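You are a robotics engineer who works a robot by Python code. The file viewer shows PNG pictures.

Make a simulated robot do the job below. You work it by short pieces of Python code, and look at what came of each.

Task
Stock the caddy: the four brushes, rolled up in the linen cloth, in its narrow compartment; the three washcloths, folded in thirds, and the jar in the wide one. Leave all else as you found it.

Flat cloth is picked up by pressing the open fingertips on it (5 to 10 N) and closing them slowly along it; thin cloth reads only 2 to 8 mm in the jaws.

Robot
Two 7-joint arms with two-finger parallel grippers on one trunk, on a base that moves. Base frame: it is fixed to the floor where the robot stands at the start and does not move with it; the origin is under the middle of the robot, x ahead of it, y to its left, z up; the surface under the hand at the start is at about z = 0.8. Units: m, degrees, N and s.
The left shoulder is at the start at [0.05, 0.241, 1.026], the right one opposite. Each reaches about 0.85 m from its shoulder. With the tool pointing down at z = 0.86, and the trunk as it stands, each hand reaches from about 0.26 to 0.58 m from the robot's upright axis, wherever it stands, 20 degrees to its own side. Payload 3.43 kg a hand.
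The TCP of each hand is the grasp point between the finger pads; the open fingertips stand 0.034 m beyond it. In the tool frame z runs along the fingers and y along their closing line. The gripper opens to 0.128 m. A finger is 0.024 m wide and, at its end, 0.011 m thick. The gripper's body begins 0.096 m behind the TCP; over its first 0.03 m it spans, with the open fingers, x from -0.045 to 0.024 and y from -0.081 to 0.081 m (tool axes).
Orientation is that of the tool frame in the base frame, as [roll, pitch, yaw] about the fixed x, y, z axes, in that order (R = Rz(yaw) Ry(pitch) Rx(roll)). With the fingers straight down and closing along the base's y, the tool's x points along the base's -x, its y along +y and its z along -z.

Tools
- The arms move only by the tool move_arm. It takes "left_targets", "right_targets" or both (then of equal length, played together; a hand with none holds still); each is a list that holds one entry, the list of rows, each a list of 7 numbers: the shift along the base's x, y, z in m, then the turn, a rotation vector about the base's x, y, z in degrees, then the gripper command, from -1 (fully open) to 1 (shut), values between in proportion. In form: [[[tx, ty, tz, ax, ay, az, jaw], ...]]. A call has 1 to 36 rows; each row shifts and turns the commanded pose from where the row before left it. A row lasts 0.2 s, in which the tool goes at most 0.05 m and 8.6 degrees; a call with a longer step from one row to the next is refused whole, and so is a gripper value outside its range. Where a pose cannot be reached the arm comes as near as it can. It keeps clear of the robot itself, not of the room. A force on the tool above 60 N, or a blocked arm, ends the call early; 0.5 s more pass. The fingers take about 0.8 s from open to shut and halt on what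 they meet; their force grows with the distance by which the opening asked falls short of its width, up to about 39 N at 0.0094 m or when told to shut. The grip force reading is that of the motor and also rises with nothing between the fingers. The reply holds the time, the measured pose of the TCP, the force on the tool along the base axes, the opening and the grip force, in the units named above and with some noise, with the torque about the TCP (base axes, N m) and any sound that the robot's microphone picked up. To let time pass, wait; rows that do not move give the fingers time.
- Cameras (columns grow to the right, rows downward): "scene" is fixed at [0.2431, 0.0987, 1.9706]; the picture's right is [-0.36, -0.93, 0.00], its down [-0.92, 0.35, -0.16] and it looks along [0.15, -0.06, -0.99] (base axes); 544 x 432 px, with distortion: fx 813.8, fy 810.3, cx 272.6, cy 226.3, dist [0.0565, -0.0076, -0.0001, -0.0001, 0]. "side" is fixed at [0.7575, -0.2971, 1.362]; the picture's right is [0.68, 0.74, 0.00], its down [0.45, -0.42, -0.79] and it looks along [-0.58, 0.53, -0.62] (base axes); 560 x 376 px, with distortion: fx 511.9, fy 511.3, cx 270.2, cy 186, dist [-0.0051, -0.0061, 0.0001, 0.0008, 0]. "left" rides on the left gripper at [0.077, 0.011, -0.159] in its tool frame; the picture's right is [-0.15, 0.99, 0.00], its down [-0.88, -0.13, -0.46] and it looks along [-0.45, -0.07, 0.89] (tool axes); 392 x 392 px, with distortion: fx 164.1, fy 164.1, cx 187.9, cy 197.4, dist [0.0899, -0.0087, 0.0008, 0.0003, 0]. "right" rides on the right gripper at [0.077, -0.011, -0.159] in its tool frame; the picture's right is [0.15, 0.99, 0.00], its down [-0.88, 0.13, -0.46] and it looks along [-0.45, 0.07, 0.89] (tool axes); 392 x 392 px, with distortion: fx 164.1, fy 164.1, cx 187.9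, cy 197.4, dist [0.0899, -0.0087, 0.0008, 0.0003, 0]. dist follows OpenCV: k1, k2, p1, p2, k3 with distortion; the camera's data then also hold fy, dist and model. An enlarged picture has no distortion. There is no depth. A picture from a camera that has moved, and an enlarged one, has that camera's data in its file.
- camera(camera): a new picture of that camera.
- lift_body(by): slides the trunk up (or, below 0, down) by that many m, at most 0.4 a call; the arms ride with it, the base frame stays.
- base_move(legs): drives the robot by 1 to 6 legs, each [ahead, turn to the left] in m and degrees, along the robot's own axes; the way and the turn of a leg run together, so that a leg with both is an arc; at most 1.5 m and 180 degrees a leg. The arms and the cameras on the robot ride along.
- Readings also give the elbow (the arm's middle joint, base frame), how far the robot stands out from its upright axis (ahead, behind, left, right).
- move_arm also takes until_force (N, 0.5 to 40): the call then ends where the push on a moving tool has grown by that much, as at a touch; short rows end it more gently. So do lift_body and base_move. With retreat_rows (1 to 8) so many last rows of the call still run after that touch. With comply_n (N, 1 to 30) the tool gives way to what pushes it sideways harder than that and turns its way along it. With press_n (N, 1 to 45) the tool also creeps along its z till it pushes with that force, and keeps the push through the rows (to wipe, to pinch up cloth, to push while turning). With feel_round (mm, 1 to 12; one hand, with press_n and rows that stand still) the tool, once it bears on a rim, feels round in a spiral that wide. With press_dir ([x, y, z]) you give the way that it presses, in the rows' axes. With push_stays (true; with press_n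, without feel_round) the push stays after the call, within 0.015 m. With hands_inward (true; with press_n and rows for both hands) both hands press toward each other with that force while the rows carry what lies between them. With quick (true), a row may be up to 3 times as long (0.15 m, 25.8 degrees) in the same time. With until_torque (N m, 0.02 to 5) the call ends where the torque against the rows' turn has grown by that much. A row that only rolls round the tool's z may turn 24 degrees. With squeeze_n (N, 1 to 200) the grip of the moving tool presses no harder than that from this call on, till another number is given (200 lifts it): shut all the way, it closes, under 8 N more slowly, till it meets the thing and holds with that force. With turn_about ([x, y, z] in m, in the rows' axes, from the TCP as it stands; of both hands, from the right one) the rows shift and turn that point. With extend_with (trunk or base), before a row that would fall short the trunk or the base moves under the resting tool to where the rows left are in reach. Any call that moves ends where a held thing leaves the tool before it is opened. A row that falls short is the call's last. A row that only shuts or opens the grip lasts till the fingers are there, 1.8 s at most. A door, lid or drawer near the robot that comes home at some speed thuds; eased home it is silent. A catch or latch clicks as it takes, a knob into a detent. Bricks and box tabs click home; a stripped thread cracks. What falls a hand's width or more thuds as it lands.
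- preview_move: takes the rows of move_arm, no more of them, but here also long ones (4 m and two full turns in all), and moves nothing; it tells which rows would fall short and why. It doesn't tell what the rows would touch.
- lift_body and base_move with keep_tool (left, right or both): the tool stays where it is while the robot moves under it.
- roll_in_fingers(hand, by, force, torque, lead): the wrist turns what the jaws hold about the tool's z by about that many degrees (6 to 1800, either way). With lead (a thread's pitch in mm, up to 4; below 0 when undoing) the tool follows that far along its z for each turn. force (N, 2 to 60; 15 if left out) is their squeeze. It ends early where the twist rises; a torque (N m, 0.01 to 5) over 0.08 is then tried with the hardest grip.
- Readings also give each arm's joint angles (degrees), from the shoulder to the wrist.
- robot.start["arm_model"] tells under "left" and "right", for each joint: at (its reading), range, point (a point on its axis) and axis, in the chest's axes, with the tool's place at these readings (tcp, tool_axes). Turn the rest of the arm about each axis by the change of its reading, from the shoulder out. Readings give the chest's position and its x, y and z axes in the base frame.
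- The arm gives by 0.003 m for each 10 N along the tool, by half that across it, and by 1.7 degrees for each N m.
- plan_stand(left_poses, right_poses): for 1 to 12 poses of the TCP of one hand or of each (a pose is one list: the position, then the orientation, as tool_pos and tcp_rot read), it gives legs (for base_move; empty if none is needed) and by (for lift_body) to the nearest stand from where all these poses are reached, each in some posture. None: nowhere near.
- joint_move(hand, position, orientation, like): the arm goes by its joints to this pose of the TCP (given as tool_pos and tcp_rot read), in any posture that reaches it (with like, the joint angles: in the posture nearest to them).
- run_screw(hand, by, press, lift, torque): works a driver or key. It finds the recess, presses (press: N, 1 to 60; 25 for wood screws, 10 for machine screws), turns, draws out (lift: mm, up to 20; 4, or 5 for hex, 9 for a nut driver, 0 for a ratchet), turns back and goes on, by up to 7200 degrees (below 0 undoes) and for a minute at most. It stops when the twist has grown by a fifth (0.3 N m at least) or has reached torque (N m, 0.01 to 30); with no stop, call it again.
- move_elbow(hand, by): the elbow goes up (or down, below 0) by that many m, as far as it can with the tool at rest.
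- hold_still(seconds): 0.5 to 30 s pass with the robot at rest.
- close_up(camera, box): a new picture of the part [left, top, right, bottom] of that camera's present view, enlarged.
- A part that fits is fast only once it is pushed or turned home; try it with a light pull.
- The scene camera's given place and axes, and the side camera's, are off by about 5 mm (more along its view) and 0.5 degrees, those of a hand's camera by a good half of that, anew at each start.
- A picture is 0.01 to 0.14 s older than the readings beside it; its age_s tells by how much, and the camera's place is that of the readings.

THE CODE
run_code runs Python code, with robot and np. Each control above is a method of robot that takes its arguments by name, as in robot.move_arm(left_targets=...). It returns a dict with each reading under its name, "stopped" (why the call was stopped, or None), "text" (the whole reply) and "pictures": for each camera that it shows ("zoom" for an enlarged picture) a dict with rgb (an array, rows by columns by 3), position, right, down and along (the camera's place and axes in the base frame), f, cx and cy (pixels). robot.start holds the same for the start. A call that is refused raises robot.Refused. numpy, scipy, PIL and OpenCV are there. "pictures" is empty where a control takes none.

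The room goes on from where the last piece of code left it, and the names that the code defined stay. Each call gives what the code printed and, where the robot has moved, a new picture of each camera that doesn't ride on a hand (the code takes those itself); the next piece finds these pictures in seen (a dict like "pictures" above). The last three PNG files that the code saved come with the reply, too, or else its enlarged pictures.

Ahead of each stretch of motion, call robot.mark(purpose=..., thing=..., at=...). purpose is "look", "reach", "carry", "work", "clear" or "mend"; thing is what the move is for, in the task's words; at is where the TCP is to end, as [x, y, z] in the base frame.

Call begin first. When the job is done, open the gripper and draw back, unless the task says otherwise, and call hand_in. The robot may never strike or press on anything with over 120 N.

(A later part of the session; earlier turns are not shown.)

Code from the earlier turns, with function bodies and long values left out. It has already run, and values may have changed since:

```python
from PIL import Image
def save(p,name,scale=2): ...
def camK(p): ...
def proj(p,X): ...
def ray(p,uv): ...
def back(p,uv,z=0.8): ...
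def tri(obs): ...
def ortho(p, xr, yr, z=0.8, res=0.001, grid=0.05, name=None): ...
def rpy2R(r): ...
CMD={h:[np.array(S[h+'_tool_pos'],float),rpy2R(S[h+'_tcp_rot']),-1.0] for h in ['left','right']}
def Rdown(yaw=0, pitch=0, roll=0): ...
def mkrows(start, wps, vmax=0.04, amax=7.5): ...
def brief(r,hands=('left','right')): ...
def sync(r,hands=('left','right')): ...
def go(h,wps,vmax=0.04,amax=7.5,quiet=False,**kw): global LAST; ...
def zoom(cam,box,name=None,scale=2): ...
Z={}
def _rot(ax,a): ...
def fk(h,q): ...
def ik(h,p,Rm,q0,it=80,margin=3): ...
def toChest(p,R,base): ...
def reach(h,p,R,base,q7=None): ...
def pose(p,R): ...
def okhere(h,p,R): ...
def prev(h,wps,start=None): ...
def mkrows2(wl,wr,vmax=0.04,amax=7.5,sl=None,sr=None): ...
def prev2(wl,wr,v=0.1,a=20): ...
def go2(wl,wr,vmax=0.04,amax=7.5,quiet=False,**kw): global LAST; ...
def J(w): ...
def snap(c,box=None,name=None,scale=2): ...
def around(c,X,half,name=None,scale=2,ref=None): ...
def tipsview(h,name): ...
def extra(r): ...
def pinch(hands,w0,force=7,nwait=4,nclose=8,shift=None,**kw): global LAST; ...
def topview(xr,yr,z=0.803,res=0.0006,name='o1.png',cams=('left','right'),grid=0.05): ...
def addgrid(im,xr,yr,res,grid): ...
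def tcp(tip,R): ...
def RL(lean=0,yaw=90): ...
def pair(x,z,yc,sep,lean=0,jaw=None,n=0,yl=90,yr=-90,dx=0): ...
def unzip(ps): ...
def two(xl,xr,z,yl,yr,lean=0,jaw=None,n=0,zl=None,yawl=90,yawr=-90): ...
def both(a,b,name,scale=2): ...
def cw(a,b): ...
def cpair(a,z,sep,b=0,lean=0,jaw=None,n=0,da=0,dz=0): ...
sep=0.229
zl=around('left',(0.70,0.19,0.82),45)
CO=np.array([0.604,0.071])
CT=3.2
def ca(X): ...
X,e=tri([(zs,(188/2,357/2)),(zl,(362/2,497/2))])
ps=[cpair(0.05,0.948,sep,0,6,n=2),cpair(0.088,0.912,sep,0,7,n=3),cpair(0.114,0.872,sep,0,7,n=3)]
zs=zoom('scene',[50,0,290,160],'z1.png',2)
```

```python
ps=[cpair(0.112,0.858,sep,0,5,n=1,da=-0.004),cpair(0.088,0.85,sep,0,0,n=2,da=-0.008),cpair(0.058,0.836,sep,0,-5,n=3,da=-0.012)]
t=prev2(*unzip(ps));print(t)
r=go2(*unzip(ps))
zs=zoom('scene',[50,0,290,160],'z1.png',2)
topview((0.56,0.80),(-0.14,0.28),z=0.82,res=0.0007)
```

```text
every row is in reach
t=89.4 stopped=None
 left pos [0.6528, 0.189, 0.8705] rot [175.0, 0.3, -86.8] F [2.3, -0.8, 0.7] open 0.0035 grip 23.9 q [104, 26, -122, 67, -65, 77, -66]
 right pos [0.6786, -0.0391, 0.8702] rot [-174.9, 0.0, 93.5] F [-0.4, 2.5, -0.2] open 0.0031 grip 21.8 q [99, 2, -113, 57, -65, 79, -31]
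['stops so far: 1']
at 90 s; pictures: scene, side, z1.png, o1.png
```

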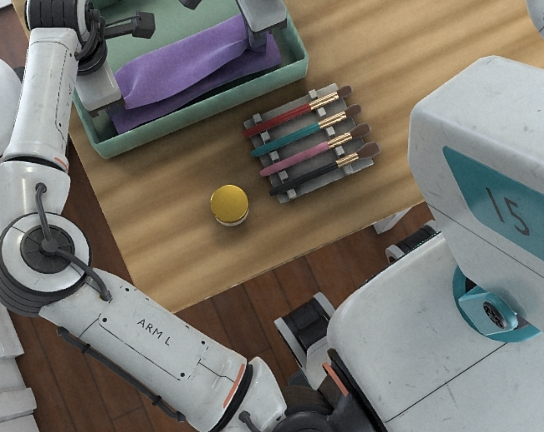

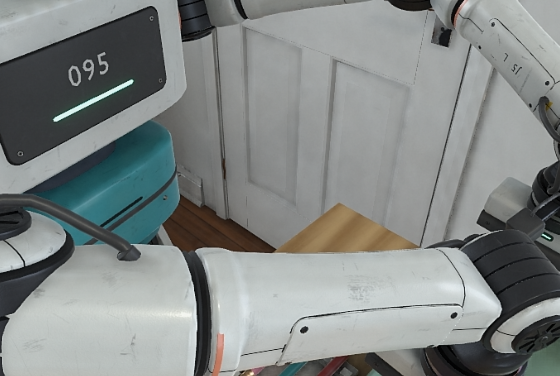

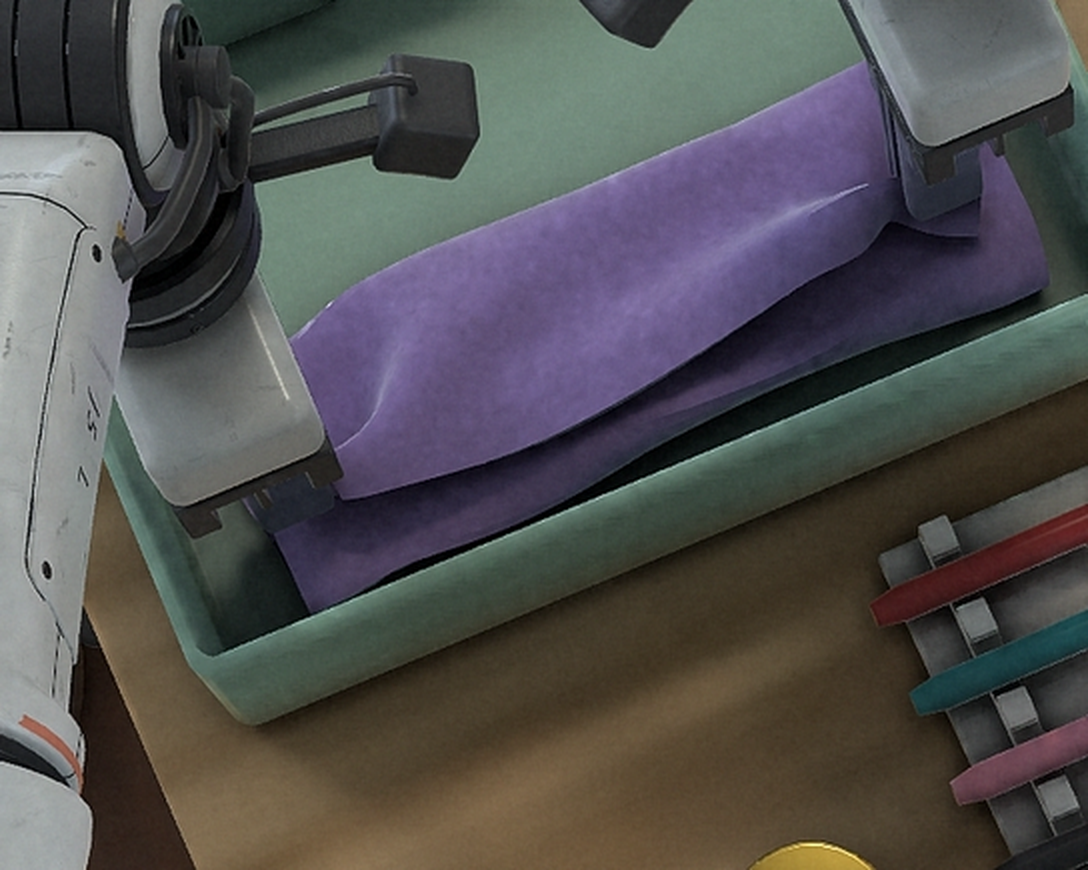

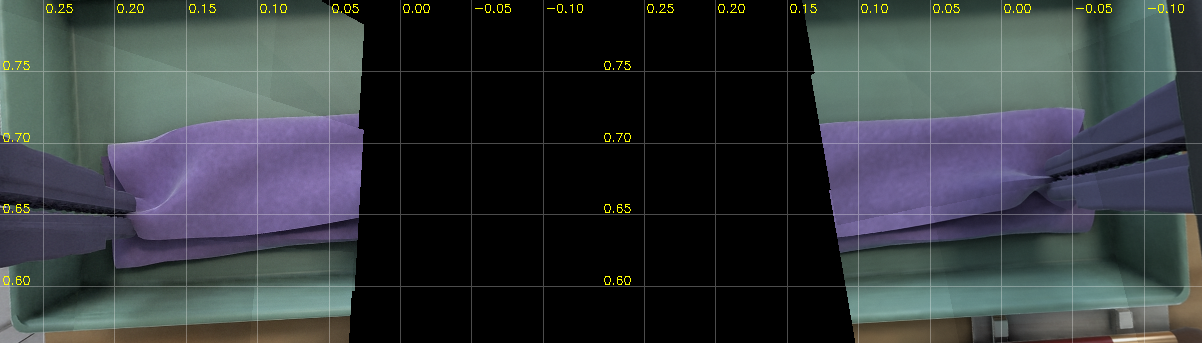

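```python
r=go2(*unzip([cpair(0.054,0.820,sep,0,0,n=3,da=-0.012)]))
robot.mark(purpose='clear',thing='the purple washcloth',at=[*cw(0.05,0),0.94])
ps=[cpair(0.054,0.820,sep,0,0,J(0.012),n=1,da=-0.012),cpair(0.048,0.820,sep,0,0,J(0.024),n=1,da=-0.012),cpair(0.042,0.820,sep,0,0,J(0.034),n=2,da=-0.012),cpair(0.042,0.821,sep,0,0,J(0.034),n=1,da=-0.012),cpair(0.045,0.91,sep,0,0,J(0.034),n=3,da=-0.006)]
r=go2(*unzip(ps))
zs=zoom('scene',[50,0,290,160],'z1.png',2)
topview((0.56,0.80),(-0.14,0.28),z=0.82,res=0.0007)
```

```text
t=90.8 stopped=None
 left pos [0.6459, 0.1894, 0.8545] rot [179.8, 0.0, -86.8] F [1.8, -1.5, 1.1] open 0.0035 grip 23.8 q [105, 30, -123, 76, -70, 70, -61]
 right pos [0.6712, -0.0388, 0.8583] rot [179.7, -0.3, 93.3] F [-0.3, 0.0, 4.4] open 0.0031 grip 21.7 q [101, 4, -115, 67, -70, 72, -23]
['stops so far: 1']
t=98.5 stopped=None
 left pos [0.6401, 0.1883, 0.9454] rot [179.9, 0.0, -86.8] F [0.9, -1.4, 0.1] open 0.0345 grip 0.0 q [114, 32, -119, 78, -67, 80, -61]
 right pos [0.659, -0.0402, 0.9446] rot [179.9, 0.0, 93.3] F [-0.2, 1.6, -0.4] open 0.0341 grip 0.1 q [109, 6, -110, 70, -66, 81, -22]
['stops so far: 1']
at 98 s; pictures: scene, side, z1.png, o1.png
```

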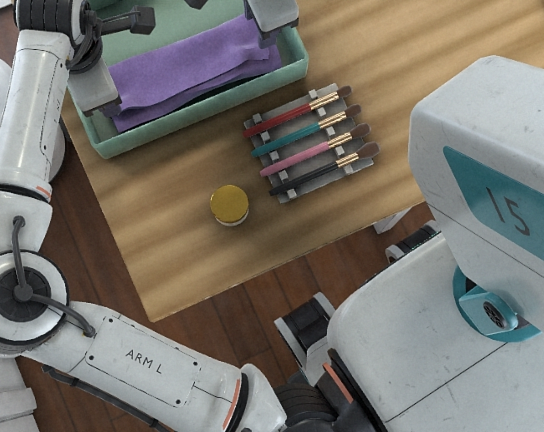

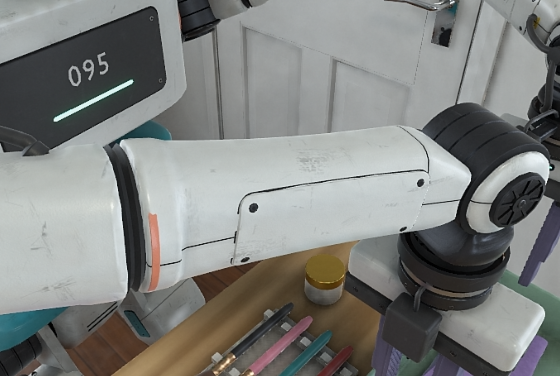

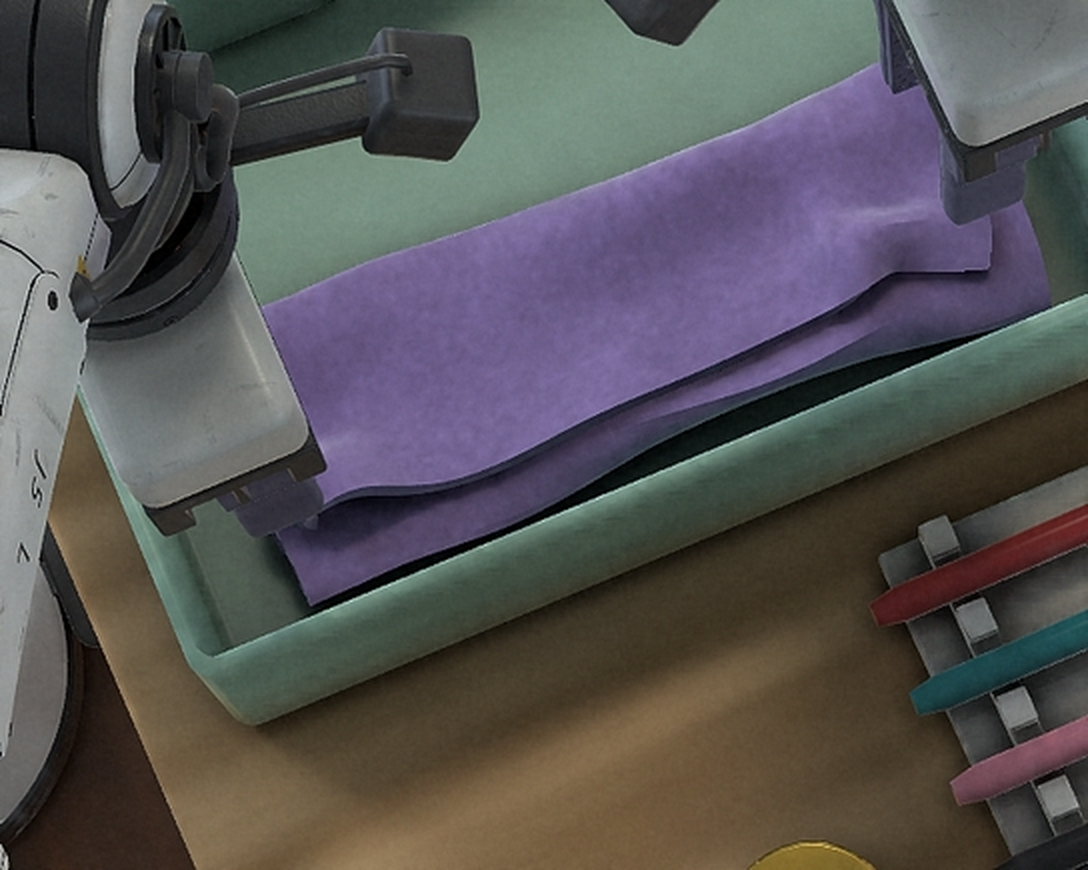

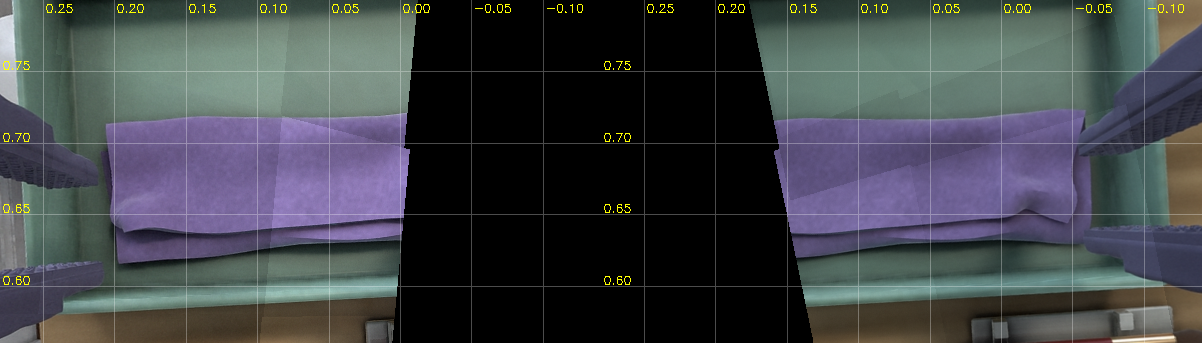

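```python
im=np.hstack([ortho(Z['beige'],(0.44,0.76),(-0.68,-0.42),z=0.803,res=0.0005),ortho(Z['beige2'],(0.44,0.76),(-0.68,-0.42),z=0.803,res=0.0005)])
Image.fromarray(im).save('o1.png')
im=np.hstack([ortho(Z['pink'],(0.44,0.76),(-0.96,-0.68),z=0.803,res=0.0005),ortho(Z['pink2'],(0.44,0.76),(-0.96,-0.68),z=0.803,res=0.0005)])
Image.fromarray(im).save('o2.png')
ortho(Z['linen2'],(0.70,1.12),(-0.68,-0.28),z=0.801,res=0.0006,name='o3.png')
```

```text
at 98 s; pictures: o1.png, o2.png, o3.png
```

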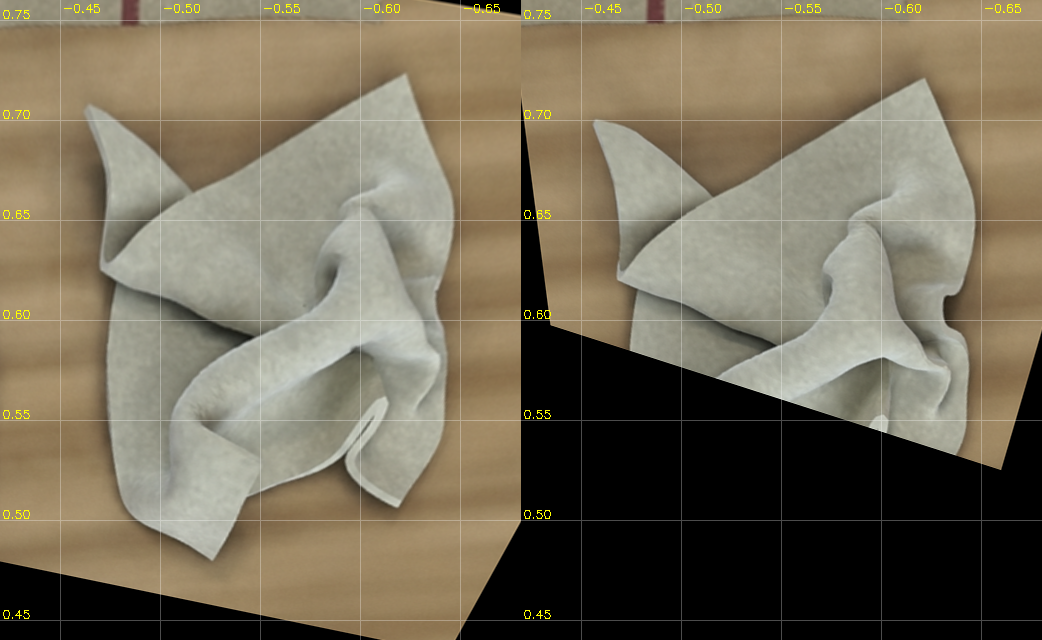

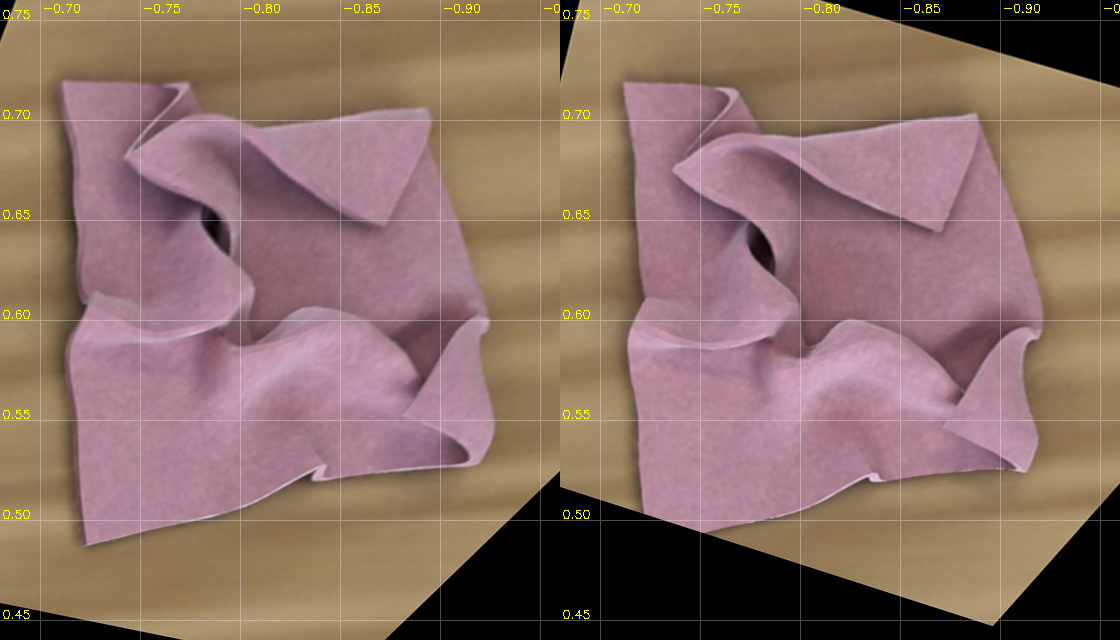

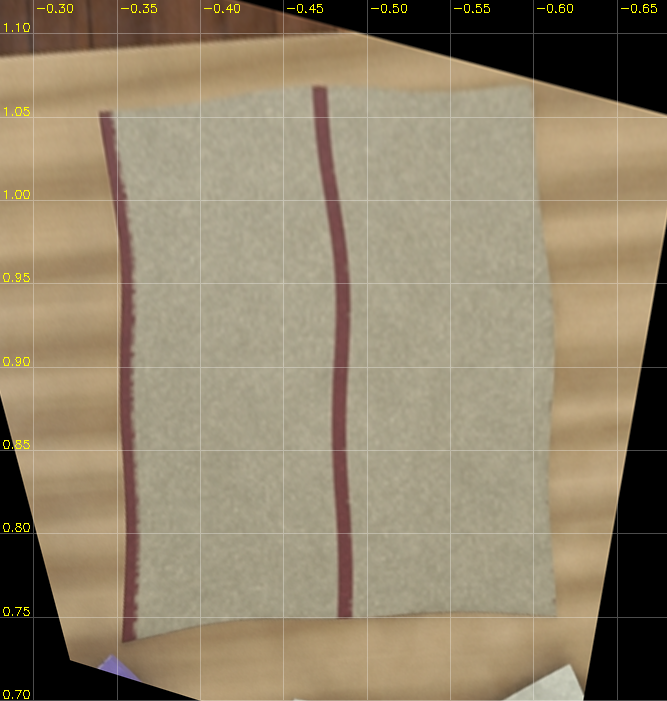

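```python
robot.mark(purpose='reach',thing='the beige washcloth',at=[0.497,-0.522,0.838])
r=robot.base_move(legs=[[0,-27]]);sync(r);LAST=r;extra(r);print(r['robot x, y, heading'])
wl=[((0.53,-0.19,0.94),Rdown(90),J(0.036))]
wr=[((0.497,-0.522,0.895),Rdown(-45),J(0.006))]
t=prev2(wl,wr);print(t)
r=go2(wl,wr)
zr=around('right',(0.52,-0.53,0.81),55,'z1.png')
topview((0.42,0.76),(-0.70,-0.38),z=0.805,cams=('right',),res=0.0005)
```

```text
[0.1542, -0.1453, -15.3]
every row is in reach
t=102.9 stopped=None
 left pos [0.5291, -0.1901, 0.9395] rot [179.8, 0.3, -90.0] F [1.0, -1.8, -0.8] open 0.0345 grip 0.0 q [124, 19, -117, 111, -63, 68, 4]
 right pos [0.4967, -0.5228, 0.8943] rot [179.6, 0.1, 135.2] F [-0.6, 1.5, 0.9] open 0.0083 grip 0.1 q [111, 57, -115, 110, -82, 79, -100]
['stops so far: 1']
at 103 s; pictures: scene, side, z1.png, o1.png
```

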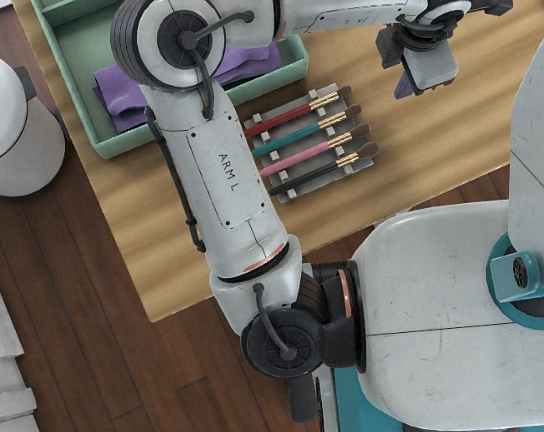

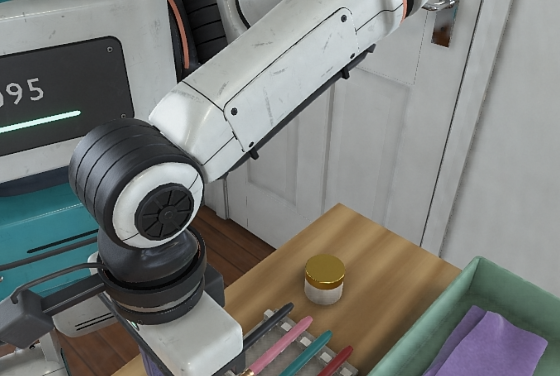

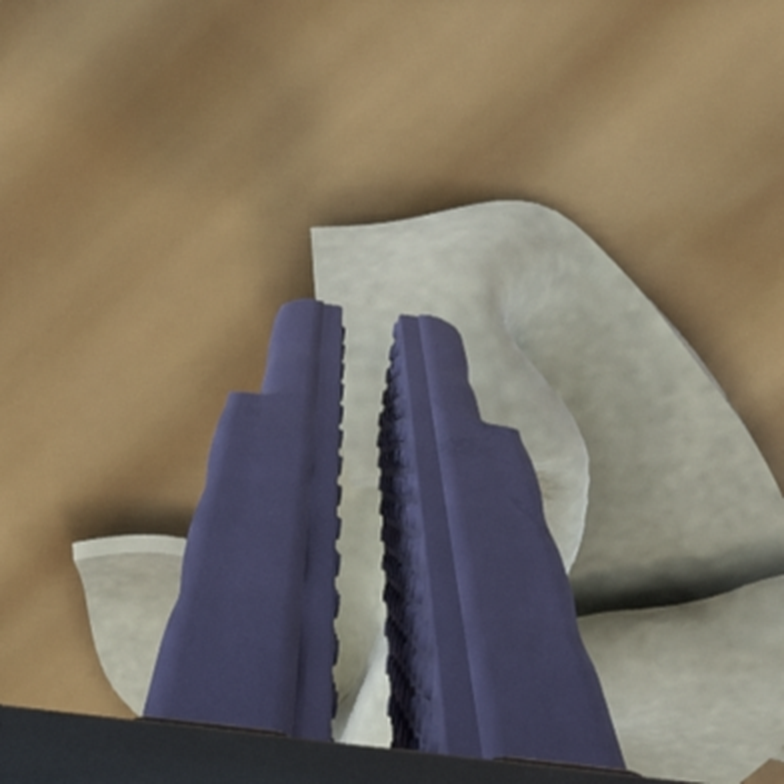

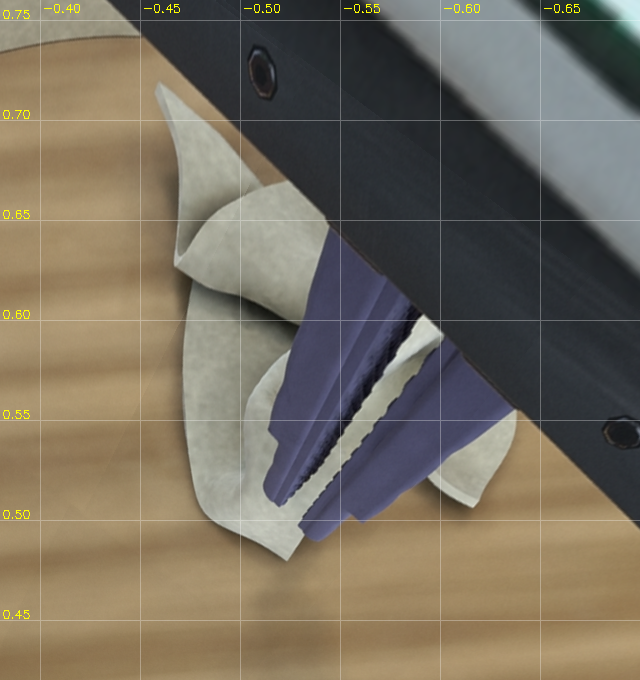

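```python
r=go('right',[((0.496,-0.517,0.86),None,None,2),((0.496,-0.517,0.841),None,None,2)])
robot.mark(purpose='work',thing='the beige washcloth, slid open to the left',at=[0.49,-0.32,0.838])
r=go('right',[((0.496,-0.517,0.841),None,None,3),((0.485,-0.47,0.841),Rdown(-65),None,3),((0.485,-0.40,0.841),Rdown(-90),None,4),((0.49,-0.335,0.841),Rdown(-100),None,3)],press_n=6)
extra(r)
topview((0.38,0.76),(-0.70,-0.22),z=0.805,res=0.0007)
```

```text
t=104.3 stopped=None
 right pos [0.4964, -0.5171, 0.8414] rot [-179.8, 0.0, 135.2] F [-0.8, 1.1, 2.3] open 0.0060 grip 0.1 q [104, 55, -117, 110, -87, 73, -98]
t=107.4 stopped=None
 right pos [0.4904, -0.3368, 0.8392] rot [179.7, 0.0, 79.9] F [-0.8, -1.3, 7.3] open 0.0060 grip 0.1 q [100, 30, -110, 116, -89, 72, -11]
at 107 s; pictures: scene, side, o1.png
```

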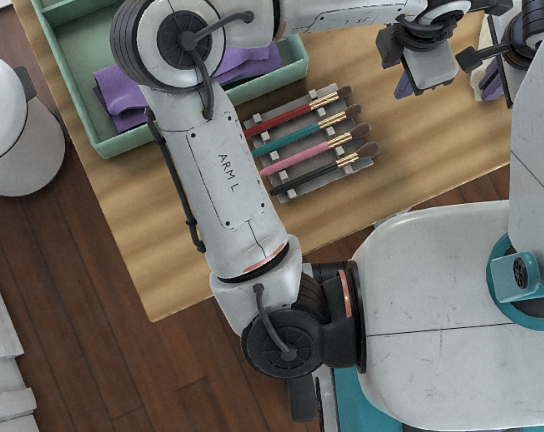

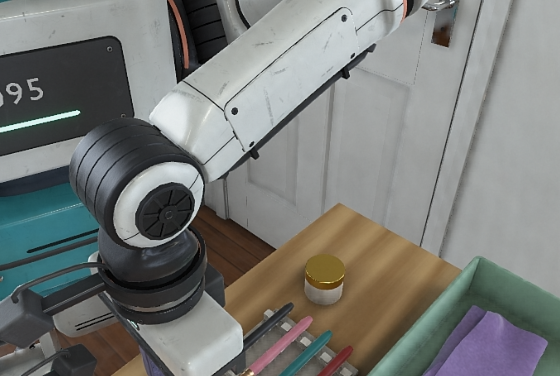

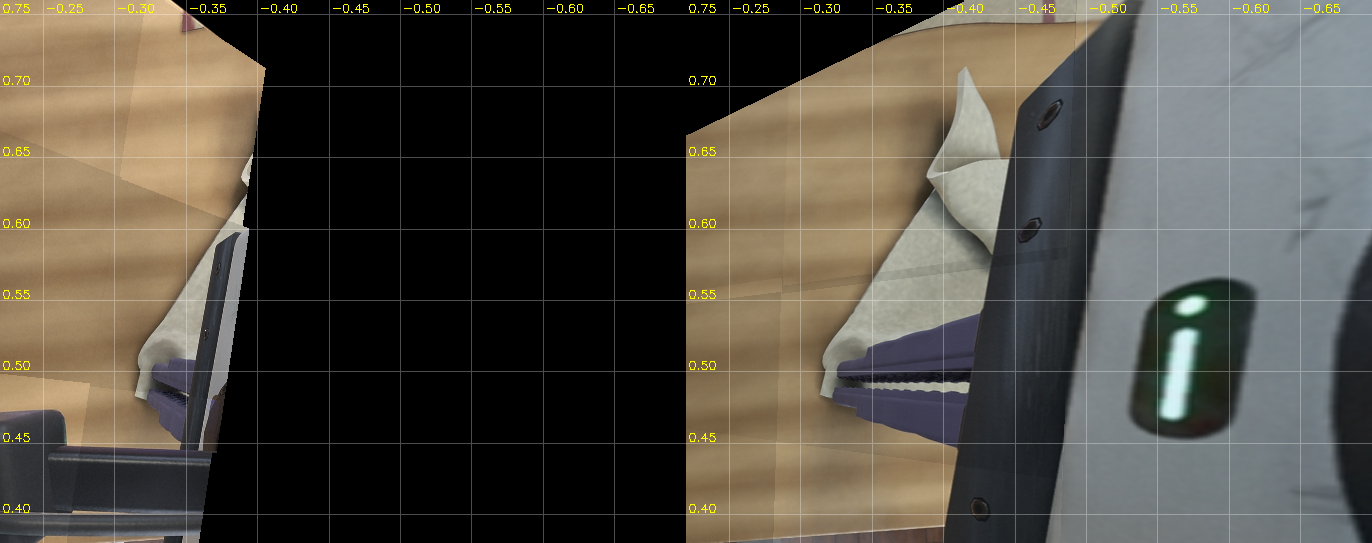

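```python
robot.mark(purpose='reach',thing='the beige washcloth, its near corners',at=[0.49,-0.56,0.838])
wl=[((0.53,-0.19,0.94),None,J(0.036),2),((0.525,-0.22,0.93),Rdown(85),None,3),((0.505,-0.33,0.895),Rdown(75),None,3)]
wr=[((0.49,-0.345,0.885),None,J(0.006),2),((0.49,-0.46,0.91),Rdown(-95),J(0.036),3),((0.49,-0.57,0.91),Rdown(-90),None,3)]
t=prev2(wl,wr);print(t)
if 'every row' in t:
    r=go2(wl,wr)
    topview((0.38,0.76),(-0.68,-0.26),z=0.805,res=0.0006)
```

```text
every row is in reach
t=109.6 stopped=None
 left pos [0.5037, -0.33, 0.8948] rot [-180.0, 0.2, -104.8] F [1.5, -1.3, -1.2] open 0.0345 grip 0.1 q [112, -6, -112, 86, -65, 69, -6]
 right pos [0.4891, -0.5689, 0.9081] rot [-179.7, -0.2, 90.1] F [-0.5, 0.6, 1.0] open 0.0360 grip 0.1 q [108, 63, -109, 107, -83, 85, -63]
['stops so far: 1']
at 110 s; pictures: scene, side, o1.png
```

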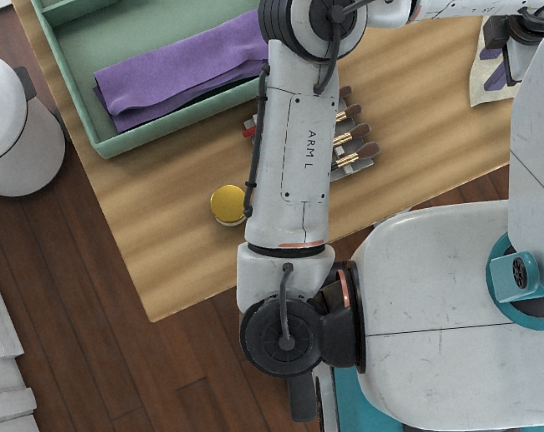

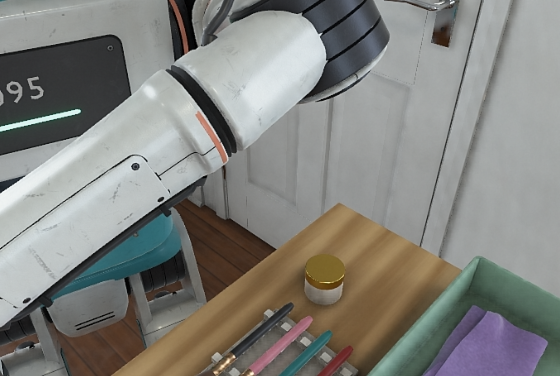

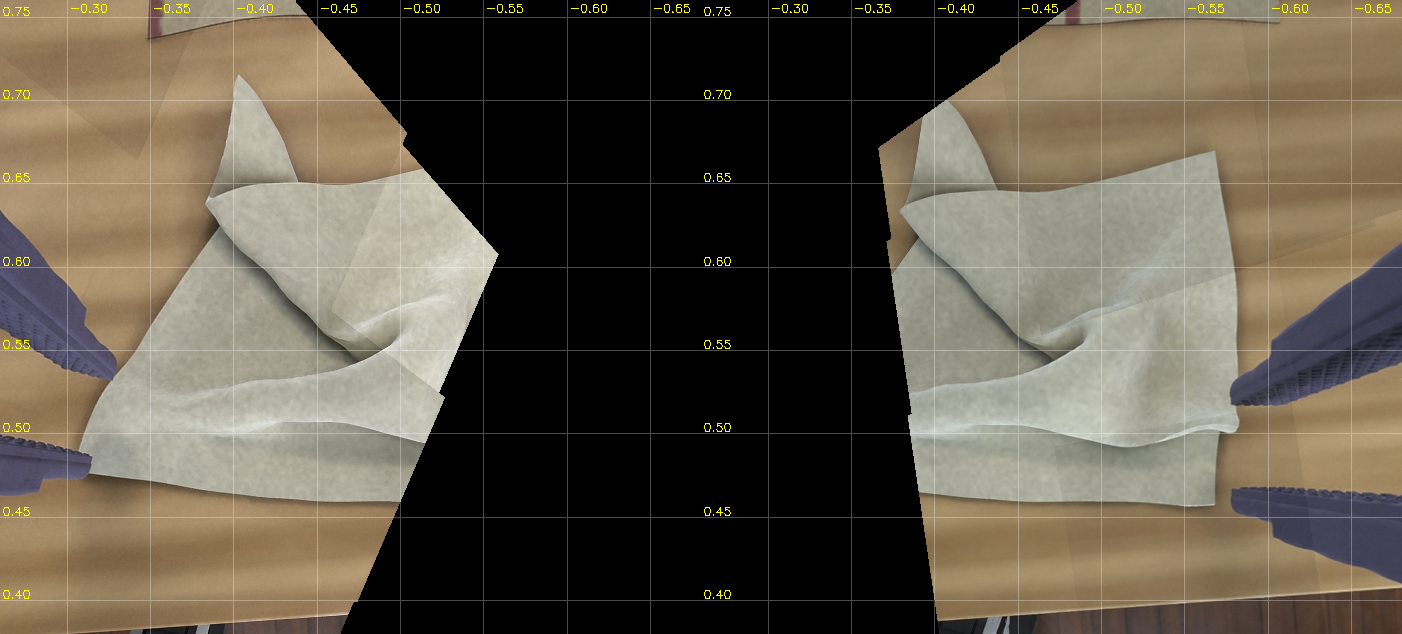

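```python
zl=around('left',(0.50,-0.335,0.81),45);zr=around('right',(0.49,-0.55,0.81),45)
both(zl,zr,'z1.png',2)
im=np.hstack([ortho(zl,(0.44,0.56),(-0.40,-0.28),z=0.804,res=0.00025,grid=0.02),ortho(zr,(0.44,0.56),(-0.61,-0.49),z=0.804,res=0.00025,grid=0.02)])
Image.fromarray(im).save('o1.png')
```

```text
at 110 s; pictures: z1.png, o1.png
```

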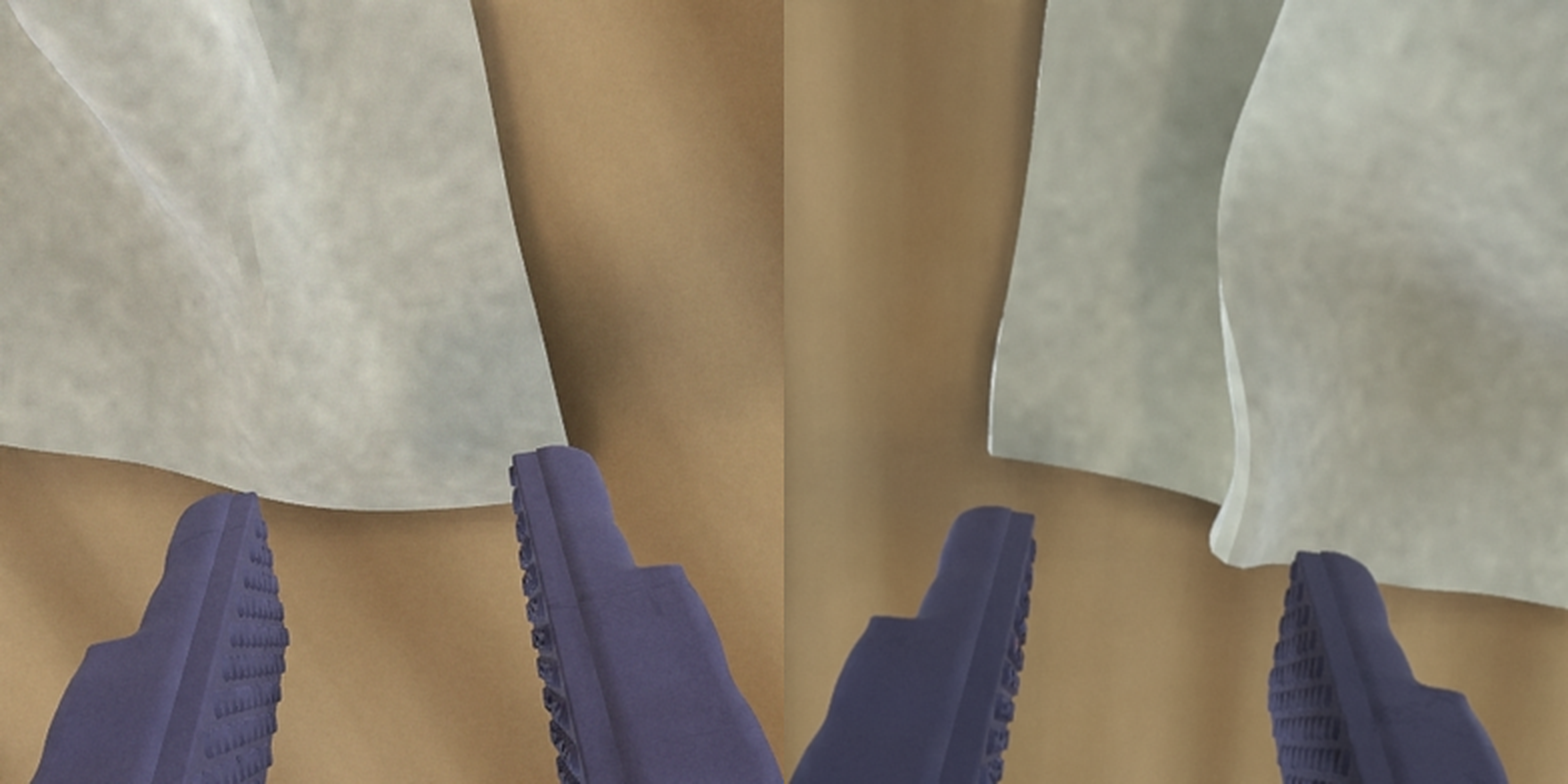

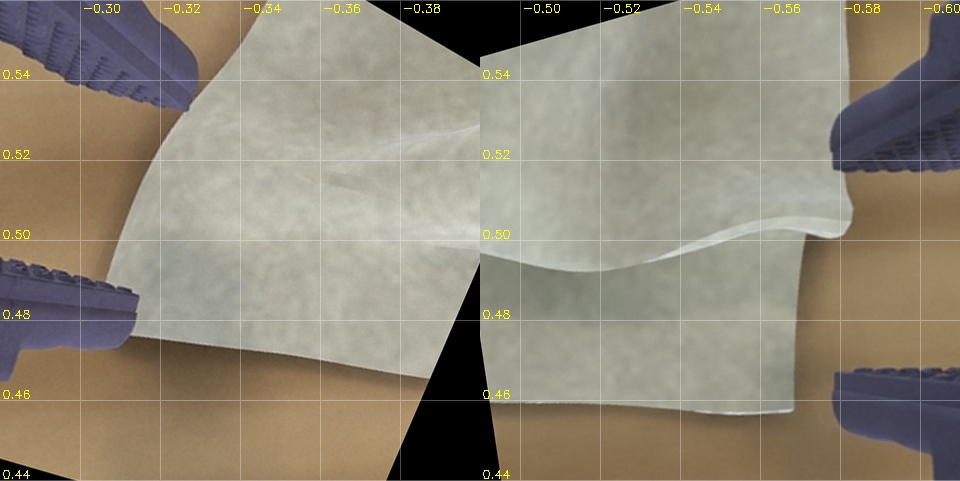

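```python
wl=[((0.4975,-0.327,0.86),Rdown(78),J(0.037),2),((0.4975,-0.327,0.845),None,None,2),((0.4975,-0.327,0.841),None,None,2)]
wr=[((0.468,-0.554,0.868),Rdown(-90),J(0.036),2),((0.468,-0.554,0.844),None,None,2),((0.481,-0.554,0.841),None,None,2)]
t=prev2(wl,wr);print(t)
r=go2(wl,wr,squeeze_n=200)
def pinch2(hands,force=7,nwait=4,steps=(0.030,0.024,0.018,0.012,0.0),**kw):
    global LAST
    T={}
    for h in hands:
        T[h+'_targets']=[[[0,0,0,0,0,0,CMD[h][2]] for _ in range(nwait)]+[[0,0,0,0,0,0,J(w)] for w in steps for _ in range(2)]]
    r=robot.move_arm(**T,press_n=force,**kw)
    for h in hands: CMD[h][2]=1.0
    sync(r,hands);LAST=r;brief(r,hands);extra(r);return r
r=pinch2(['left','right'])
zl=around('left',(0.50,-0.335,0.81),45);zr=around('right',(0.485,-0.55,0.81),45)
both(zl,zr,'z1.png',1.7)
```

```text
every row is in reach
t=111.3 stopped=None
 left pos [0.4962, -0.3269, 0.8406] rot [179.8, 0.1, -102.2] F [0.2, -1.6, 0.1] open 0.0374 grip 0.1 q [108, -8, -118, 88, -68, 62, -1]
 right pos [0.4808, -0.5524, 0.8408] rot [-179.8, -0.2, 90.0] F [-3.3, 1.3, 7.5] open 0.0357 grip 0.0 q [101, 62, -113, 110, -89, 76, -59]
['stops so far: 1']
t=120.3 stopped=None
 left pos [0.4961, -0.3273, 0.8378] rot [-179.8, -0.4, -102.1] F [-0.1, -1.6, 7.2] open 0.0046 grip 4.2 q [108, -8, -118, 88, -69, 61, 0]
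 right pos [0.4819, -0.5524, 0.8414] rot [-179.9, 0.1, 90.1] F [0.7, 1.2, 5.9] open 0.0000 grip 29.9 q [101, 62, -113, 110, -90, 76, -59]
at 120 s; pictures: scene, side, z1.png
```

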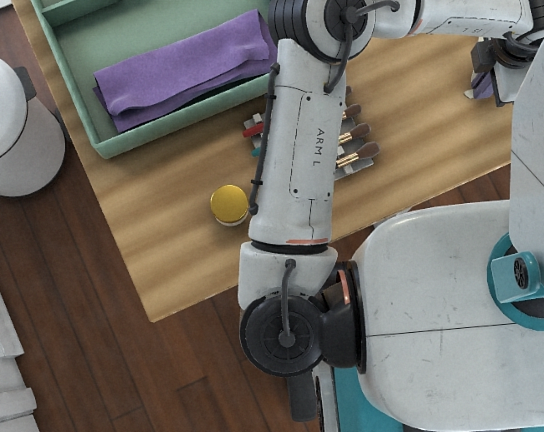

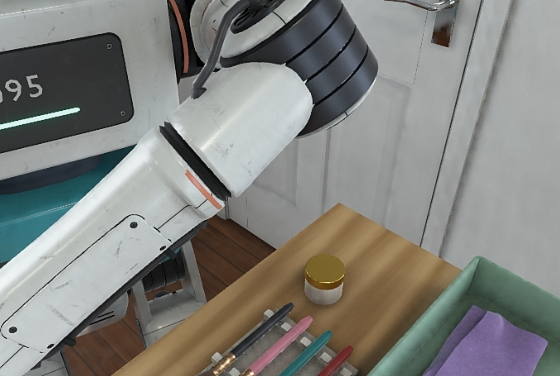

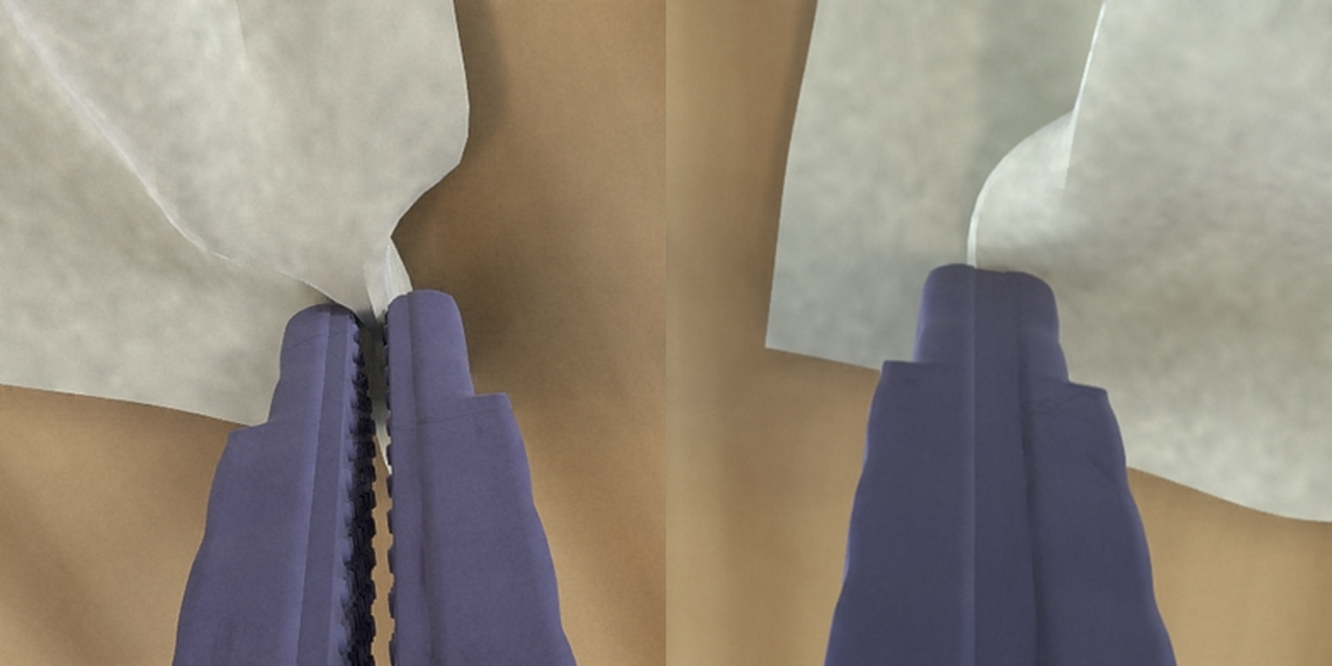

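```python
robot.mark(purpose='mend',thing='the beige washcloth, its near right corner',at=[0.465,-0.552,0.838])
r=go('right',[((0.482,-0.553,0.862),Rdown(-90),1,2),((0.468,-0.556,0.88),None,J(0.036),2)])
zr=around('right',(0.48,-0.54,0.81),50,'z1.png')
ortho(zr,(0.42,0.56),(-0.61,-0.47),z=0.804,res=0.00025,grid=0.02,name='o1.png')
brief(r,['left'])
```

```text
t=121.5 stopped=None
 right pos [0.4664, -0.5558, 0.8775] rot [-179.8, -0.1, 90.0] F [-0.7, 1.0, 0.5] open 0.0360 grip 0.1 q [105, 66, -110, 113, -87, 81, -59]
t=121.5 stopped=None
 left pos [0.4962, -0.3273, 0.8377] rot [-179.8, -0.4, -102.1] F [-0.4, -1.1, 7.5] open 0.0046 grip 4.4 q [108, -8, -118, 88, -69, 61, 0]
at 121 s; pictures: scene, side, z1.png, o1.png
```

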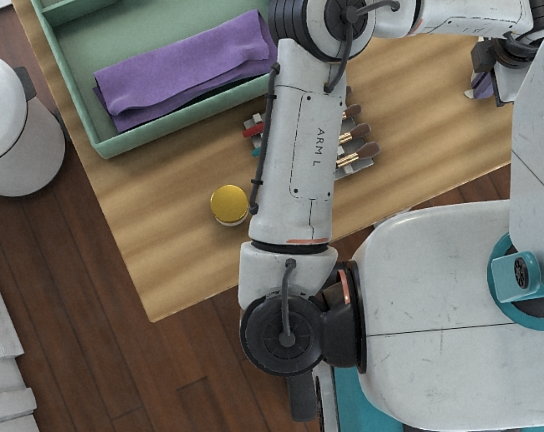

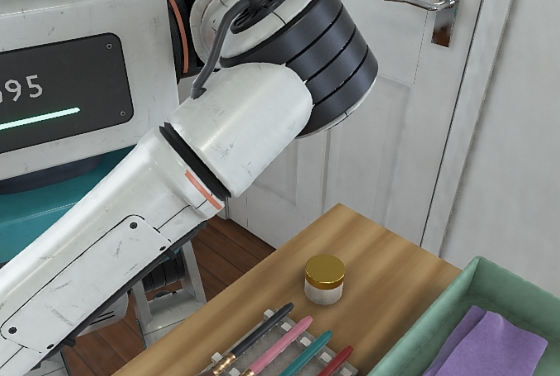

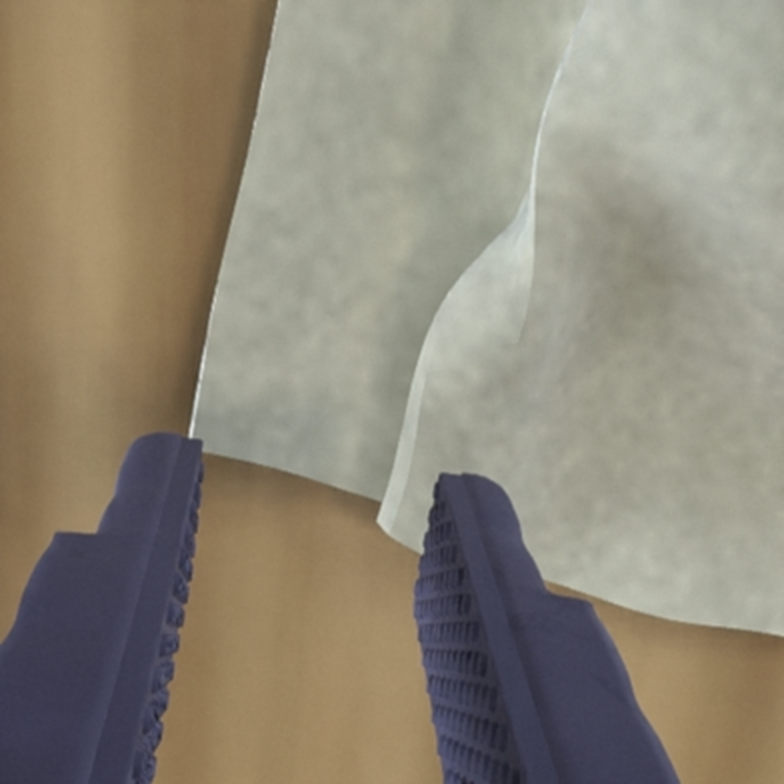

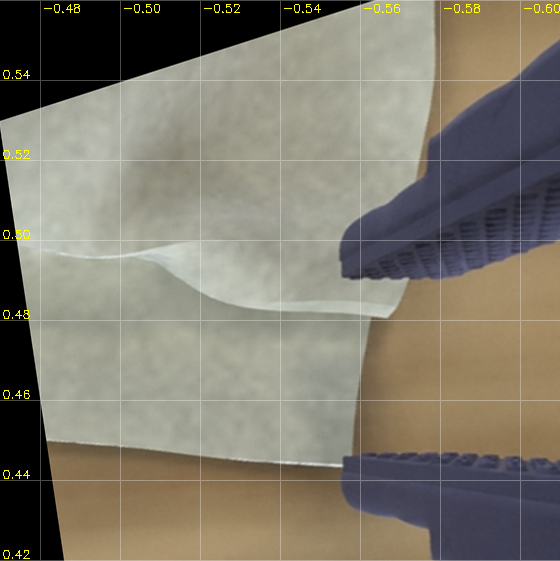

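```python
Rr=RL(3.5,-90)
r=go('right',[(tcp((0.4525,-0.545,0.825),Rr),Rr,J(0.031),2),(tcp((0.4525,-0.545,0.8055),Rr),Rr,None,2)])
r=pinch2(['right'],force=8,nwait=4,steps=(0.024,0.018,0.012,0.0))
zr=around('right',(0.46,-0.54,0.81),45,'z1.png')
```

```text
t=122.6 stopped=None
 right pos [0.4487, -0.5451, 0.837] rot [176.6, -0.2, 90.1] F [-1.4, 0.4, 2.4] open 0.0309 grip 0.0 q [100, 69, -112, 120, -95, 74, -55]
t=130.3 stopped=None
 right pos [0.4494, -0.5438, 0.8396] rot [176.2, -0.3, 90.2] F [-1.0, 3.5, 8.1] open 0.0066 grip 13.2 q [100, 70, -112, 120, -95, 74, -55]
at 130 s; pictures: scene, side, z1.png
```

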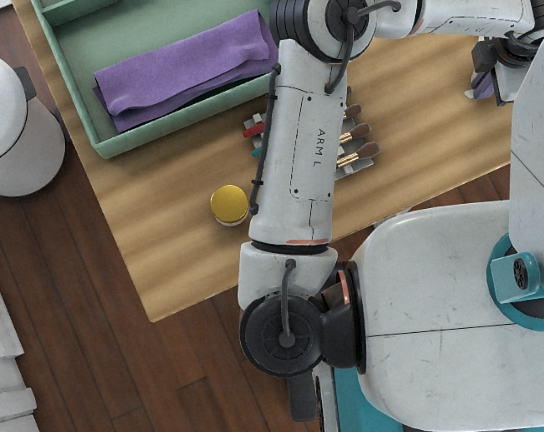

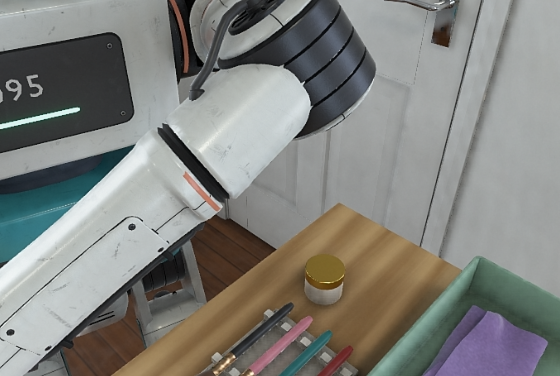

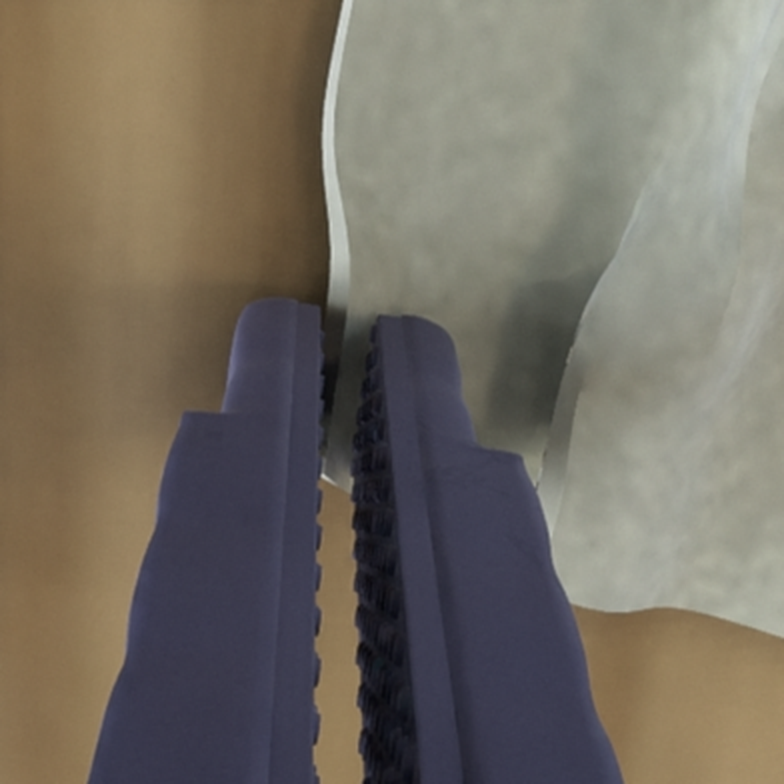

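```python
robot.mark(purpose='carry',thing='the beige washcloth, to the wide compartment',at=[0.70,0.07,1.10])
pl=CMD['left'][0].copy();pr_=CMD['right'][0].copy()
wl=[(pl,None,1,2),(pl+[0.003,0,0.03],Rdown(82),1,3)]
wr=[(pr_,None,1,2),(pr_+[0.008,0.0,0.03],RL(3,-92),1,3)]
r=go2(wl,wr)
zl=around('left',(0.50,-0.335,0.83),45);zr=around('right',(0.46,-0.54,0.83),45)
both(zl,zr,'z1.png',1.7)
```

```text
t=131.9 stopped=None
 left pos [0.4998, -0.3269, 0.8654] rot [179.8, 0.4, -97.9] F [0.6, -2.0, -0.5] open 0.0023 grip 39.1 q [110, -8, -116, 87, -66, 64, 2]
 right pos [0.4576, -0.5448, 0.8664] rot [177.4, 0.0, 87.9] F [1.2, 2.7, -1.4] open 0.0026 grip 38.9 q [102, 68, -110, 118, -91, 79, -53]
['stops so far: 1']
at 132 s; pictures: scene, side, z1.png
```

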